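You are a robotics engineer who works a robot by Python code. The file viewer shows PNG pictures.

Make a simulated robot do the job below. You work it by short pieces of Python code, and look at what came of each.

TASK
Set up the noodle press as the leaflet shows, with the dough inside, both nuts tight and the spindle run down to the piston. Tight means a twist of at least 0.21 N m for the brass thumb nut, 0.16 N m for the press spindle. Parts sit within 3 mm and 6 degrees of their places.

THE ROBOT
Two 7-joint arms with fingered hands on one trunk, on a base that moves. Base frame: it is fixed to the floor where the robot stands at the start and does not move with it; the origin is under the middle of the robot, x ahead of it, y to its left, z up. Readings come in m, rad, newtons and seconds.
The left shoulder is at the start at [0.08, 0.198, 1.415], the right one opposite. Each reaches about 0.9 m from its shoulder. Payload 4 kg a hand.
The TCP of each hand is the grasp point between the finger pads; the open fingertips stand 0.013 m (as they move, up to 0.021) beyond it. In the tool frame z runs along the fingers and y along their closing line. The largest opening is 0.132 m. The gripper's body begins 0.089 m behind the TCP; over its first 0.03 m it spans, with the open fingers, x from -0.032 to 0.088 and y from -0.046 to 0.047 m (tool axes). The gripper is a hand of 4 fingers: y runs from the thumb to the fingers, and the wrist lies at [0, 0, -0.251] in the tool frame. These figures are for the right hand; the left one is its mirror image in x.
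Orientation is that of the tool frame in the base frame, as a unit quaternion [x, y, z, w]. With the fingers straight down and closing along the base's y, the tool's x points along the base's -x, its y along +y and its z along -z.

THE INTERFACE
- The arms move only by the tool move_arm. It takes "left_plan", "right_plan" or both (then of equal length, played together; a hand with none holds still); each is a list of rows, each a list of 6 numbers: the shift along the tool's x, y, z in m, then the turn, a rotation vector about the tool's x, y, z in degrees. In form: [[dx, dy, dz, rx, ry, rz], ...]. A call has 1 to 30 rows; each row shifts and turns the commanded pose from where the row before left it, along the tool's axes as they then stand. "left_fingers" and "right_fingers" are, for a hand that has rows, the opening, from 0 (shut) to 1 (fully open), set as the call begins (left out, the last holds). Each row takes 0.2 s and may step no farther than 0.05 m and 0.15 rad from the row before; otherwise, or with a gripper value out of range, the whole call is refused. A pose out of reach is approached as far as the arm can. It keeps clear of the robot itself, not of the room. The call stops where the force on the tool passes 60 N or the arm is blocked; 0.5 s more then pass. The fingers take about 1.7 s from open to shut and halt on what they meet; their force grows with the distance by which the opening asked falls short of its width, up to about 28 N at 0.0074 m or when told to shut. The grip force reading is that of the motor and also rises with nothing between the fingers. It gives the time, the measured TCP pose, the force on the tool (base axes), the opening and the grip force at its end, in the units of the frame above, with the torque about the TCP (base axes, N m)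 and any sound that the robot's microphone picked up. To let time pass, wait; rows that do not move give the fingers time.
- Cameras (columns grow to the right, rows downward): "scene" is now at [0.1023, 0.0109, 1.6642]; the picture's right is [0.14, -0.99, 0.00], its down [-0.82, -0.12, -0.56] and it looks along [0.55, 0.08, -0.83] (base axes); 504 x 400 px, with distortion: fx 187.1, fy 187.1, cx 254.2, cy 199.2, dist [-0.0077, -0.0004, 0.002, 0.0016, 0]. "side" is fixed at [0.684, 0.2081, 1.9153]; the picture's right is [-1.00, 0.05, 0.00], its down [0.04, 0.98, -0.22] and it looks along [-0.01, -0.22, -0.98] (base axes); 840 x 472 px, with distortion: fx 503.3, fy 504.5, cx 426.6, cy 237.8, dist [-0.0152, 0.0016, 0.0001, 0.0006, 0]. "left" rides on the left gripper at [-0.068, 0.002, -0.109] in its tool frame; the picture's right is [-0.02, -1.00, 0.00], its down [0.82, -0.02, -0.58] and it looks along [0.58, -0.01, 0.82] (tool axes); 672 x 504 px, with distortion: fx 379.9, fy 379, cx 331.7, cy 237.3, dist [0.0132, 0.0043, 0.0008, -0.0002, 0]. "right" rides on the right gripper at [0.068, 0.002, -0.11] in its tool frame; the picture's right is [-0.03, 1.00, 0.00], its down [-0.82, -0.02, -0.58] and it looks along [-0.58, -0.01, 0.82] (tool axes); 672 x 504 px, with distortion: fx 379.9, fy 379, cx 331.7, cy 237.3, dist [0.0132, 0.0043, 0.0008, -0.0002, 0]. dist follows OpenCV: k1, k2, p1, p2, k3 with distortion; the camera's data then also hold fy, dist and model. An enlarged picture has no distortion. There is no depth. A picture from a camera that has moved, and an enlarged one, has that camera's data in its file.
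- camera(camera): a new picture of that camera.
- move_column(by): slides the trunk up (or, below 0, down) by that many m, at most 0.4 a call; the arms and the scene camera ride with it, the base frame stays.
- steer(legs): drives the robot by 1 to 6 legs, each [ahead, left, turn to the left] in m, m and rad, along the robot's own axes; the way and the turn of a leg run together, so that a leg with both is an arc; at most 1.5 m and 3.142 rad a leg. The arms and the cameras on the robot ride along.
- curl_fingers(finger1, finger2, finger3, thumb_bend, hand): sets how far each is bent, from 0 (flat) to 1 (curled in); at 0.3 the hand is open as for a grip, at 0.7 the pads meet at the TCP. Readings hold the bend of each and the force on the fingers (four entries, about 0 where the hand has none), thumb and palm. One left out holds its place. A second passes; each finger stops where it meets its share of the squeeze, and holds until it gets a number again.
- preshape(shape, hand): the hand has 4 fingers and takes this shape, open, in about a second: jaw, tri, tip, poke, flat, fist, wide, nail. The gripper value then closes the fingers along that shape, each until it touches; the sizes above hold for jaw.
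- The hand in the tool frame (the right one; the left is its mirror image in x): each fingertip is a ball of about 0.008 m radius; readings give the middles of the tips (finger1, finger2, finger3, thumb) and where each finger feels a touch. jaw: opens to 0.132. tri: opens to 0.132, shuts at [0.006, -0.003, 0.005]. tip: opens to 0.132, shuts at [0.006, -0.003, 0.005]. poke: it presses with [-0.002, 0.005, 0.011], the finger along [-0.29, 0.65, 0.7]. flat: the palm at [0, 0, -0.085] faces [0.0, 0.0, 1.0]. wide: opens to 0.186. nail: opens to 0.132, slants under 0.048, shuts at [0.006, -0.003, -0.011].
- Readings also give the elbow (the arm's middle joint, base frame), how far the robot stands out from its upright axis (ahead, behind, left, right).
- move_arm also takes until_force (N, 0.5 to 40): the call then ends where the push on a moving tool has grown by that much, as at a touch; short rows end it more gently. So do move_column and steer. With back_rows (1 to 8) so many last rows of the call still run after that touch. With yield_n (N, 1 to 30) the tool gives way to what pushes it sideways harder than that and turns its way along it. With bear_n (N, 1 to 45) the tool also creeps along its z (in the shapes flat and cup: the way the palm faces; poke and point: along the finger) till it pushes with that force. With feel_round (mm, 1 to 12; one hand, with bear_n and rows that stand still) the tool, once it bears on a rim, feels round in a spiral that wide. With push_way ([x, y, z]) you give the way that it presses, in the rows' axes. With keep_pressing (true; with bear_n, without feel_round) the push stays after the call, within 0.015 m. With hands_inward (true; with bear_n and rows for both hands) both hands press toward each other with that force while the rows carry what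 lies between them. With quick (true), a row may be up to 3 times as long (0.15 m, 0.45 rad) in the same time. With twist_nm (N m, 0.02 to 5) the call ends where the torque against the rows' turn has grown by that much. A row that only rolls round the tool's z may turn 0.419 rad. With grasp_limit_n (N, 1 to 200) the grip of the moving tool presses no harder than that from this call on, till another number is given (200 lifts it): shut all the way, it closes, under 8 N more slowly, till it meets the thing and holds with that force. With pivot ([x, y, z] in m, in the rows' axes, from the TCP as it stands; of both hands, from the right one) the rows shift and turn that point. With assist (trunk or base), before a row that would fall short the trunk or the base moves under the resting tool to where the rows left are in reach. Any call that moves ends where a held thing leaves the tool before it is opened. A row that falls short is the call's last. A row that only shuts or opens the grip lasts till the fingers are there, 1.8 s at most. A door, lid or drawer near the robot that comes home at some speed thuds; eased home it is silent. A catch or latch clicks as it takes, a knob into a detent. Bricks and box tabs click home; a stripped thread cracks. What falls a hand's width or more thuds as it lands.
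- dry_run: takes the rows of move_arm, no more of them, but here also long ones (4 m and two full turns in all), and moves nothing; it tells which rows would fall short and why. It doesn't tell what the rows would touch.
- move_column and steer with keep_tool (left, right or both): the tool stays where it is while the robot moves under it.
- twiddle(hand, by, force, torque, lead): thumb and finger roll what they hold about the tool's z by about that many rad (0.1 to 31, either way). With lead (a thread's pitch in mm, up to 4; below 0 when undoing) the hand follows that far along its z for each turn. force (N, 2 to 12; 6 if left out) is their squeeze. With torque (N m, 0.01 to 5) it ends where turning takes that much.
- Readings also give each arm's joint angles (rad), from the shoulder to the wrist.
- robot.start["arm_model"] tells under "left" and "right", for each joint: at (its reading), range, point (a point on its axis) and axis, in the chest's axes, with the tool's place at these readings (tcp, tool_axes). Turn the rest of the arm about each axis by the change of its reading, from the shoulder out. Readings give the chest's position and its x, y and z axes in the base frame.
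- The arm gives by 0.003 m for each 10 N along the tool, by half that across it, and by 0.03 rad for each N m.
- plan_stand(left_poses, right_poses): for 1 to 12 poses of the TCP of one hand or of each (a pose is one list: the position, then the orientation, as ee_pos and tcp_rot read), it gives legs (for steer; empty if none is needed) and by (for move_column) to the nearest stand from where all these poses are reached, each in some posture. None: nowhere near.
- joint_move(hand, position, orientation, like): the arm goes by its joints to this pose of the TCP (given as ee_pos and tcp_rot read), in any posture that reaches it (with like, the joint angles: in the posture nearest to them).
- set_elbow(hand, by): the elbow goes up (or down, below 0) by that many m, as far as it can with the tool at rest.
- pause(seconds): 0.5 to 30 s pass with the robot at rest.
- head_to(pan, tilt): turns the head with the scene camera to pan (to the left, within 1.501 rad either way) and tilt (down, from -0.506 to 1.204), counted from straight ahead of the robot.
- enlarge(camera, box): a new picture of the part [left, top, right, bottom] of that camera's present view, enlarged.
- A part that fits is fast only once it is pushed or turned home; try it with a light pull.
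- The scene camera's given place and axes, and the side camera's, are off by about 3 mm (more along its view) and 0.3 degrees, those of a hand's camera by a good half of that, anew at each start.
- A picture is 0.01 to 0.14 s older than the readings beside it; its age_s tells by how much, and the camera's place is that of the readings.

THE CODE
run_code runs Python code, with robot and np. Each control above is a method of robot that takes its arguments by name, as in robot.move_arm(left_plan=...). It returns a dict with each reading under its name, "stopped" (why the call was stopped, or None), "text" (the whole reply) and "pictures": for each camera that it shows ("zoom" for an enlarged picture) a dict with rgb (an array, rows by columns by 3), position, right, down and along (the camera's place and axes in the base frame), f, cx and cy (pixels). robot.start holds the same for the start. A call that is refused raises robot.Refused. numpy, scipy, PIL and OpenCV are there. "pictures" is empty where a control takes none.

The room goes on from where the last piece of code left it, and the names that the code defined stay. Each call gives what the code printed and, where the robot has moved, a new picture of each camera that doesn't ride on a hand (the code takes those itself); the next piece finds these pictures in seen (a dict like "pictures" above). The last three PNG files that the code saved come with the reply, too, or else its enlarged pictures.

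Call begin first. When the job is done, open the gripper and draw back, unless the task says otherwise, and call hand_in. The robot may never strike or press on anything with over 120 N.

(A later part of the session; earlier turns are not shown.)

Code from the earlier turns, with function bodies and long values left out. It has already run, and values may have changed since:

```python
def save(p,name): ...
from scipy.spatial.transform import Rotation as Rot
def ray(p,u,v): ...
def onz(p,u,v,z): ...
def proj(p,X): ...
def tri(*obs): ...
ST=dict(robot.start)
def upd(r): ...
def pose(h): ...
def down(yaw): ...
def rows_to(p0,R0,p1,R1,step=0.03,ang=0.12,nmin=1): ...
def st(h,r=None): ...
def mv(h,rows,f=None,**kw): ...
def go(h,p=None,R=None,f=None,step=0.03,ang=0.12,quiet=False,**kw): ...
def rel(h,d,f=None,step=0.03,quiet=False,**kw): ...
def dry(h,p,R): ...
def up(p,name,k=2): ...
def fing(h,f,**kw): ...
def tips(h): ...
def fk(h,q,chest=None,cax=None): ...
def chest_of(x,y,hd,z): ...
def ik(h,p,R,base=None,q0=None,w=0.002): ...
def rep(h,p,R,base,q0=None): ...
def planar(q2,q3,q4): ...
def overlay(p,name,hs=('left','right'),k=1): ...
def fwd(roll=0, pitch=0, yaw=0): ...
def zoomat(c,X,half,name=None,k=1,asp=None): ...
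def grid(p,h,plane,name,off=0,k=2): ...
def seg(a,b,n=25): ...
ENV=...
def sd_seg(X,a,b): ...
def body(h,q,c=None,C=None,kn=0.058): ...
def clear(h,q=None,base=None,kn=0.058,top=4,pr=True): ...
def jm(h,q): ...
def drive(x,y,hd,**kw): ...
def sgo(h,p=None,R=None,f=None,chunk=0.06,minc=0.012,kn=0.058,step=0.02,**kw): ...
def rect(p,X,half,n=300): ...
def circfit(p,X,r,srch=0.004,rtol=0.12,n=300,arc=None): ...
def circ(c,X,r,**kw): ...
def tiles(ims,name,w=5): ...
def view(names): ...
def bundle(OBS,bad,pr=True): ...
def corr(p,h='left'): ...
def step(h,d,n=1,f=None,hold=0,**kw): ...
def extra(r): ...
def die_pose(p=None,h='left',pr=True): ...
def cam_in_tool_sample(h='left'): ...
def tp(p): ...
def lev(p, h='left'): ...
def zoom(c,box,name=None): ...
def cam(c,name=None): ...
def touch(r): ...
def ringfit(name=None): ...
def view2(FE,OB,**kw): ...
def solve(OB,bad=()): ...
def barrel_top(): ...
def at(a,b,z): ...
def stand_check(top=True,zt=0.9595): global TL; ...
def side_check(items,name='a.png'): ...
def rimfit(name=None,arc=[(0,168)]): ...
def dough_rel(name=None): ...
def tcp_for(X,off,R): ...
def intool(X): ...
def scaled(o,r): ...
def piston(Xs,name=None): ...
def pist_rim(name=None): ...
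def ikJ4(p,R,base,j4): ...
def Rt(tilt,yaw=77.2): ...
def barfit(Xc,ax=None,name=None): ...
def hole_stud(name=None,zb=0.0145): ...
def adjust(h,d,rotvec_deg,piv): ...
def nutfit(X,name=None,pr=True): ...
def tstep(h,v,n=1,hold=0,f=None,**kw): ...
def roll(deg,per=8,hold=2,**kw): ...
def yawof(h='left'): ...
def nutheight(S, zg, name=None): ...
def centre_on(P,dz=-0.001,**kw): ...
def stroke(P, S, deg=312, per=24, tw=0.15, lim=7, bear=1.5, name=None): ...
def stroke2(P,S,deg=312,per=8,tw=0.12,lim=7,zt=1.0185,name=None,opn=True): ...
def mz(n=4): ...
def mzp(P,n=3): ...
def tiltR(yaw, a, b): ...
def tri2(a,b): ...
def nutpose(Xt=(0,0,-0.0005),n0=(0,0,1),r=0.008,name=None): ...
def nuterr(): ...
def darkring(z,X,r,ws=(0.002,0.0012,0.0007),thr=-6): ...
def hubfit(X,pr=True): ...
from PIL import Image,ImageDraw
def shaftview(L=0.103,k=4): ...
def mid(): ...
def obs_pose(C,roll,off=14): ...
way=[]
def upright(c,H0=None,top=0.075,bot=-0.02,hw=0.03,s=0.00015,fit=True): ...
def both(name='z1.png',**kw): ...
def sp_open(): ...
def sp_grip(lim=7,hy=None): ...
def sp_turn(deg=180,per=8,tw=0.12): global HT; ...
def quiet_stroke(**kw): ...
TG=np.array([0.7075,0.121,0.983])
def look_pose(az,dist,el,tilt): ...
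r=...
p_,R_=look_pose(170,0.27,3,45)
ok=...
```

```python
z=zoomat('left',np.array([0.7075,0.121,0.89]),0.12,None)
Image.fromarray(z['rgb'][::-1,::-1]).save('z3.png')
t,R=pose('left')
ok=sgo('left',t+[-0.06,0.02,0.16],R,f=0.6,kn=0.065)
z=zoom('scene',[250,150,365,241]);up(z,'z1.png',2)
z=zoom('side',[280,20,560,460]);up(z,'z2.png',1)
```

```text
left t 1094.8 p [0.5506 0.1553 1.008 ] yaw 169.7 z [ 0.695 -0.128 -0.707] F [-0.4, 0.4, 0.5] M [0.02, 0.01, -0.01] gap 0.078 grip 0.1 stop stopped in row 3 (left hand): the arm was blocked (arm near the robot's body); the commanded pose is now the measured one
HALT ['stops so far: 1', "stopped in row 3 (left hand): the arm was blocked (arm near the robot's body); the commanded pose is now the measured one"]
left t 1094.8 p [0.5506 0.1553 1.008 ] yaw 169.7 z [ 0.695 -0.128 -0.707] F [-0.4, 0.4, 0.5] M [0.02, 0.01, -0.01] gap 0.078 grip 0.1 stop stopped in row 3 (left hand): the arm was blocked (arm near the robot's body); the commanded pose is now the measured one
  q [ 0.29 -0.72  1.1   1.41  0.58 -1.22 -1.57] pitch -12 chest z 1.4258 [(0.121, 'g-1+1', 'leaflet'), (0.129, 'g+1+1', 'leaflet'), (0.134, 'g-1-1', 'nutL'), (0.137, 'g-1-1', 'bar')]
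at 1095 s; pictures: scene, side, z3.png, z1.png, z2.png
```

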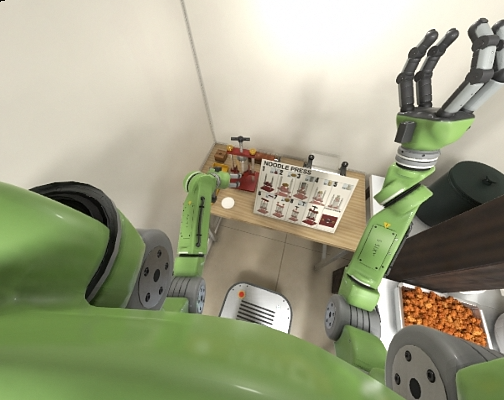

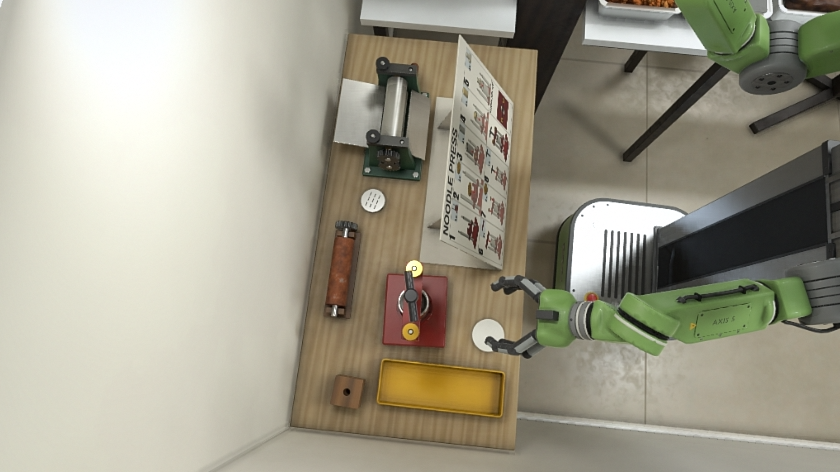

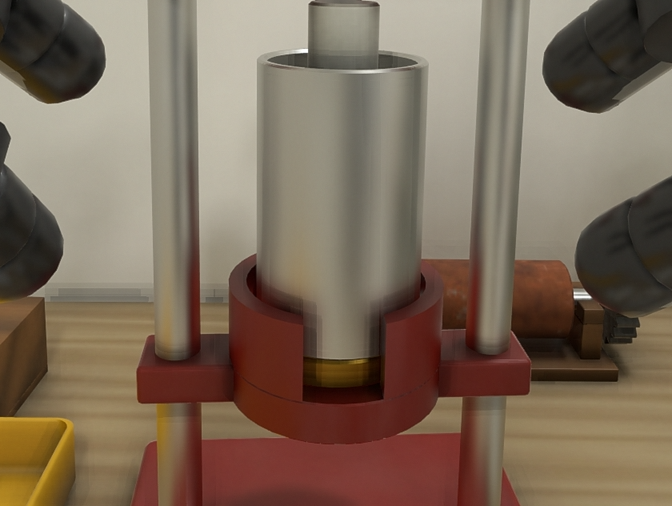

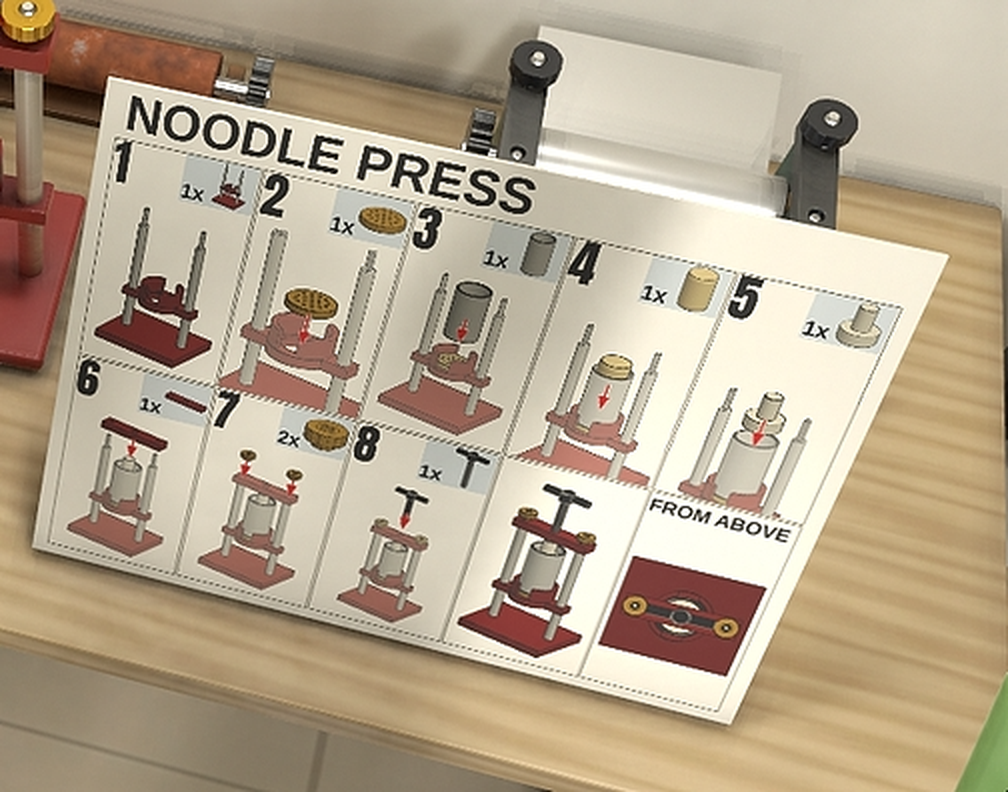

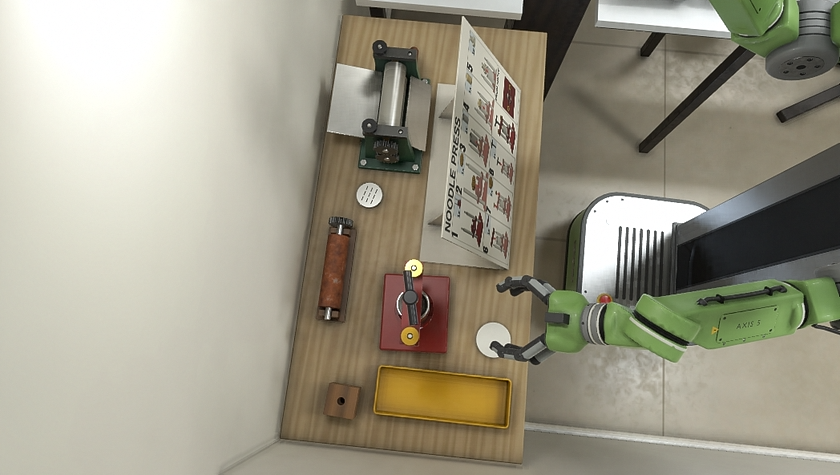

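```python
ok=sgo('left',[0.565,0.165,1.13],down(165),f=0.8,kn=0.07)
if ok: drive(-0.09,-0.03,-10)
r=upd(robot.pause(seconds=2)); st('left'); st('right'); extra(r)
z=zoomat('scene',np.array([0.7075,0.121,0.93]),0.22,'z1.png',k=2)
z=zoom('side',[280,20,560,460]);up(z,'z2.png',1)
```

```text
left t 1098.0 p [0.5671 0.1636 1.1292] yaw 164.8 z [-0.001  0.006 -1.   ] F [0.4, 0.2, 0.7] M [0.02, -0.03, 0.0] gap 0.1041 grip 0.1 stop None
  q [ 0.2   0.09  1.5   0.36  1.03 -2.56 -0.83] pitch -22 chest z 1.4263 [(0.119, 'g-1-1', 'spindle'), (0.136, 'g-1+1', 'spindle'), (0.141, 'f-1-1', 'spindle'), (0.151, 'g+1-1', 'spindle')]
base [-0.0882, -0.0322, -0.172] None
left t 1101.6 p [0.5043 0.1634 1.1295] yaw 164.8 z [ 0.003  0.008 -1.   ] F [0.1, -0.1, 0.2] M [-0.01, 0.01, 0.0] gap 0.1041 grip 0.0 stop None
right t 1101.6 p [ 0.3611 -0.261   1.5584] yaw -67.2 z [0.445 0.148 0.883] F [-0.1, 0.4, -0.6] M [-0.01, 0.03, 0.02] gap 0.0385 grip 0.1 stop None
   > stops so far: 1
at 1102 s; pictures: scene, side, z1.png, z2.png
```

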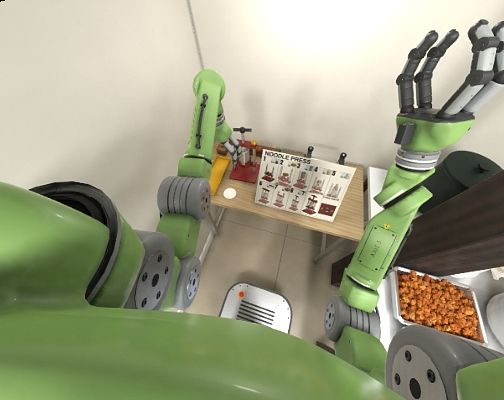

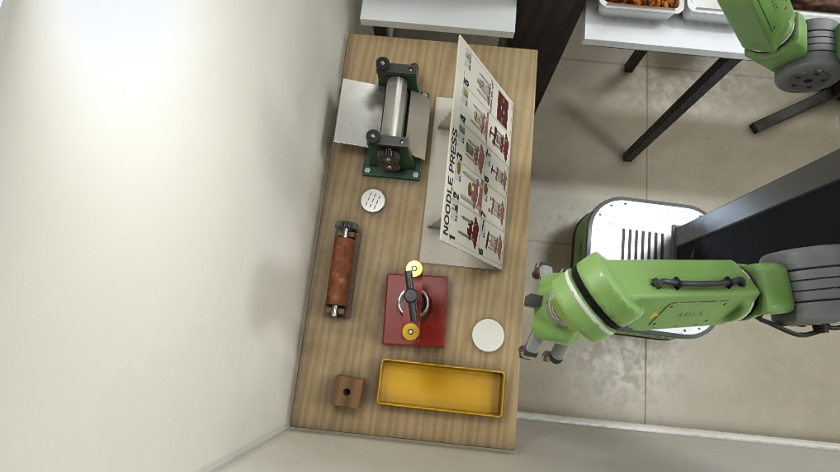

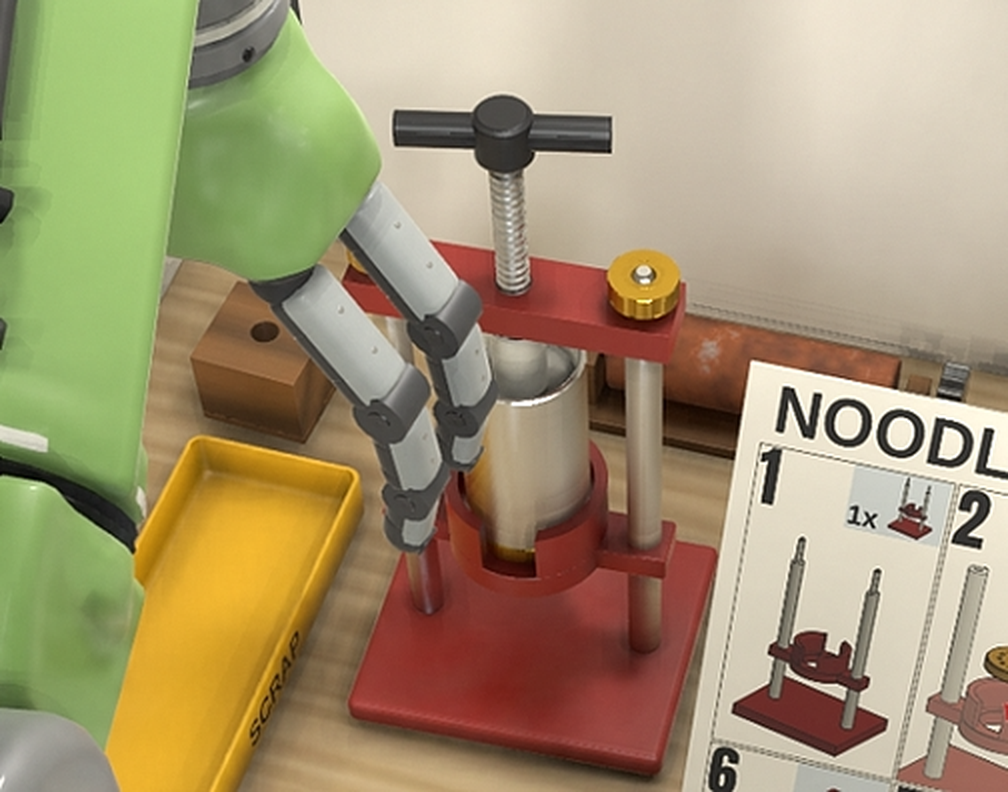

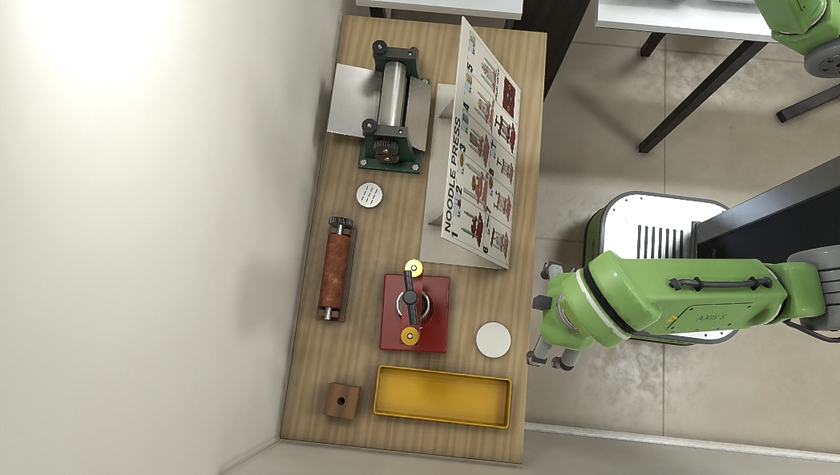

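Request:
hand_in()

```text
Handed in.
```

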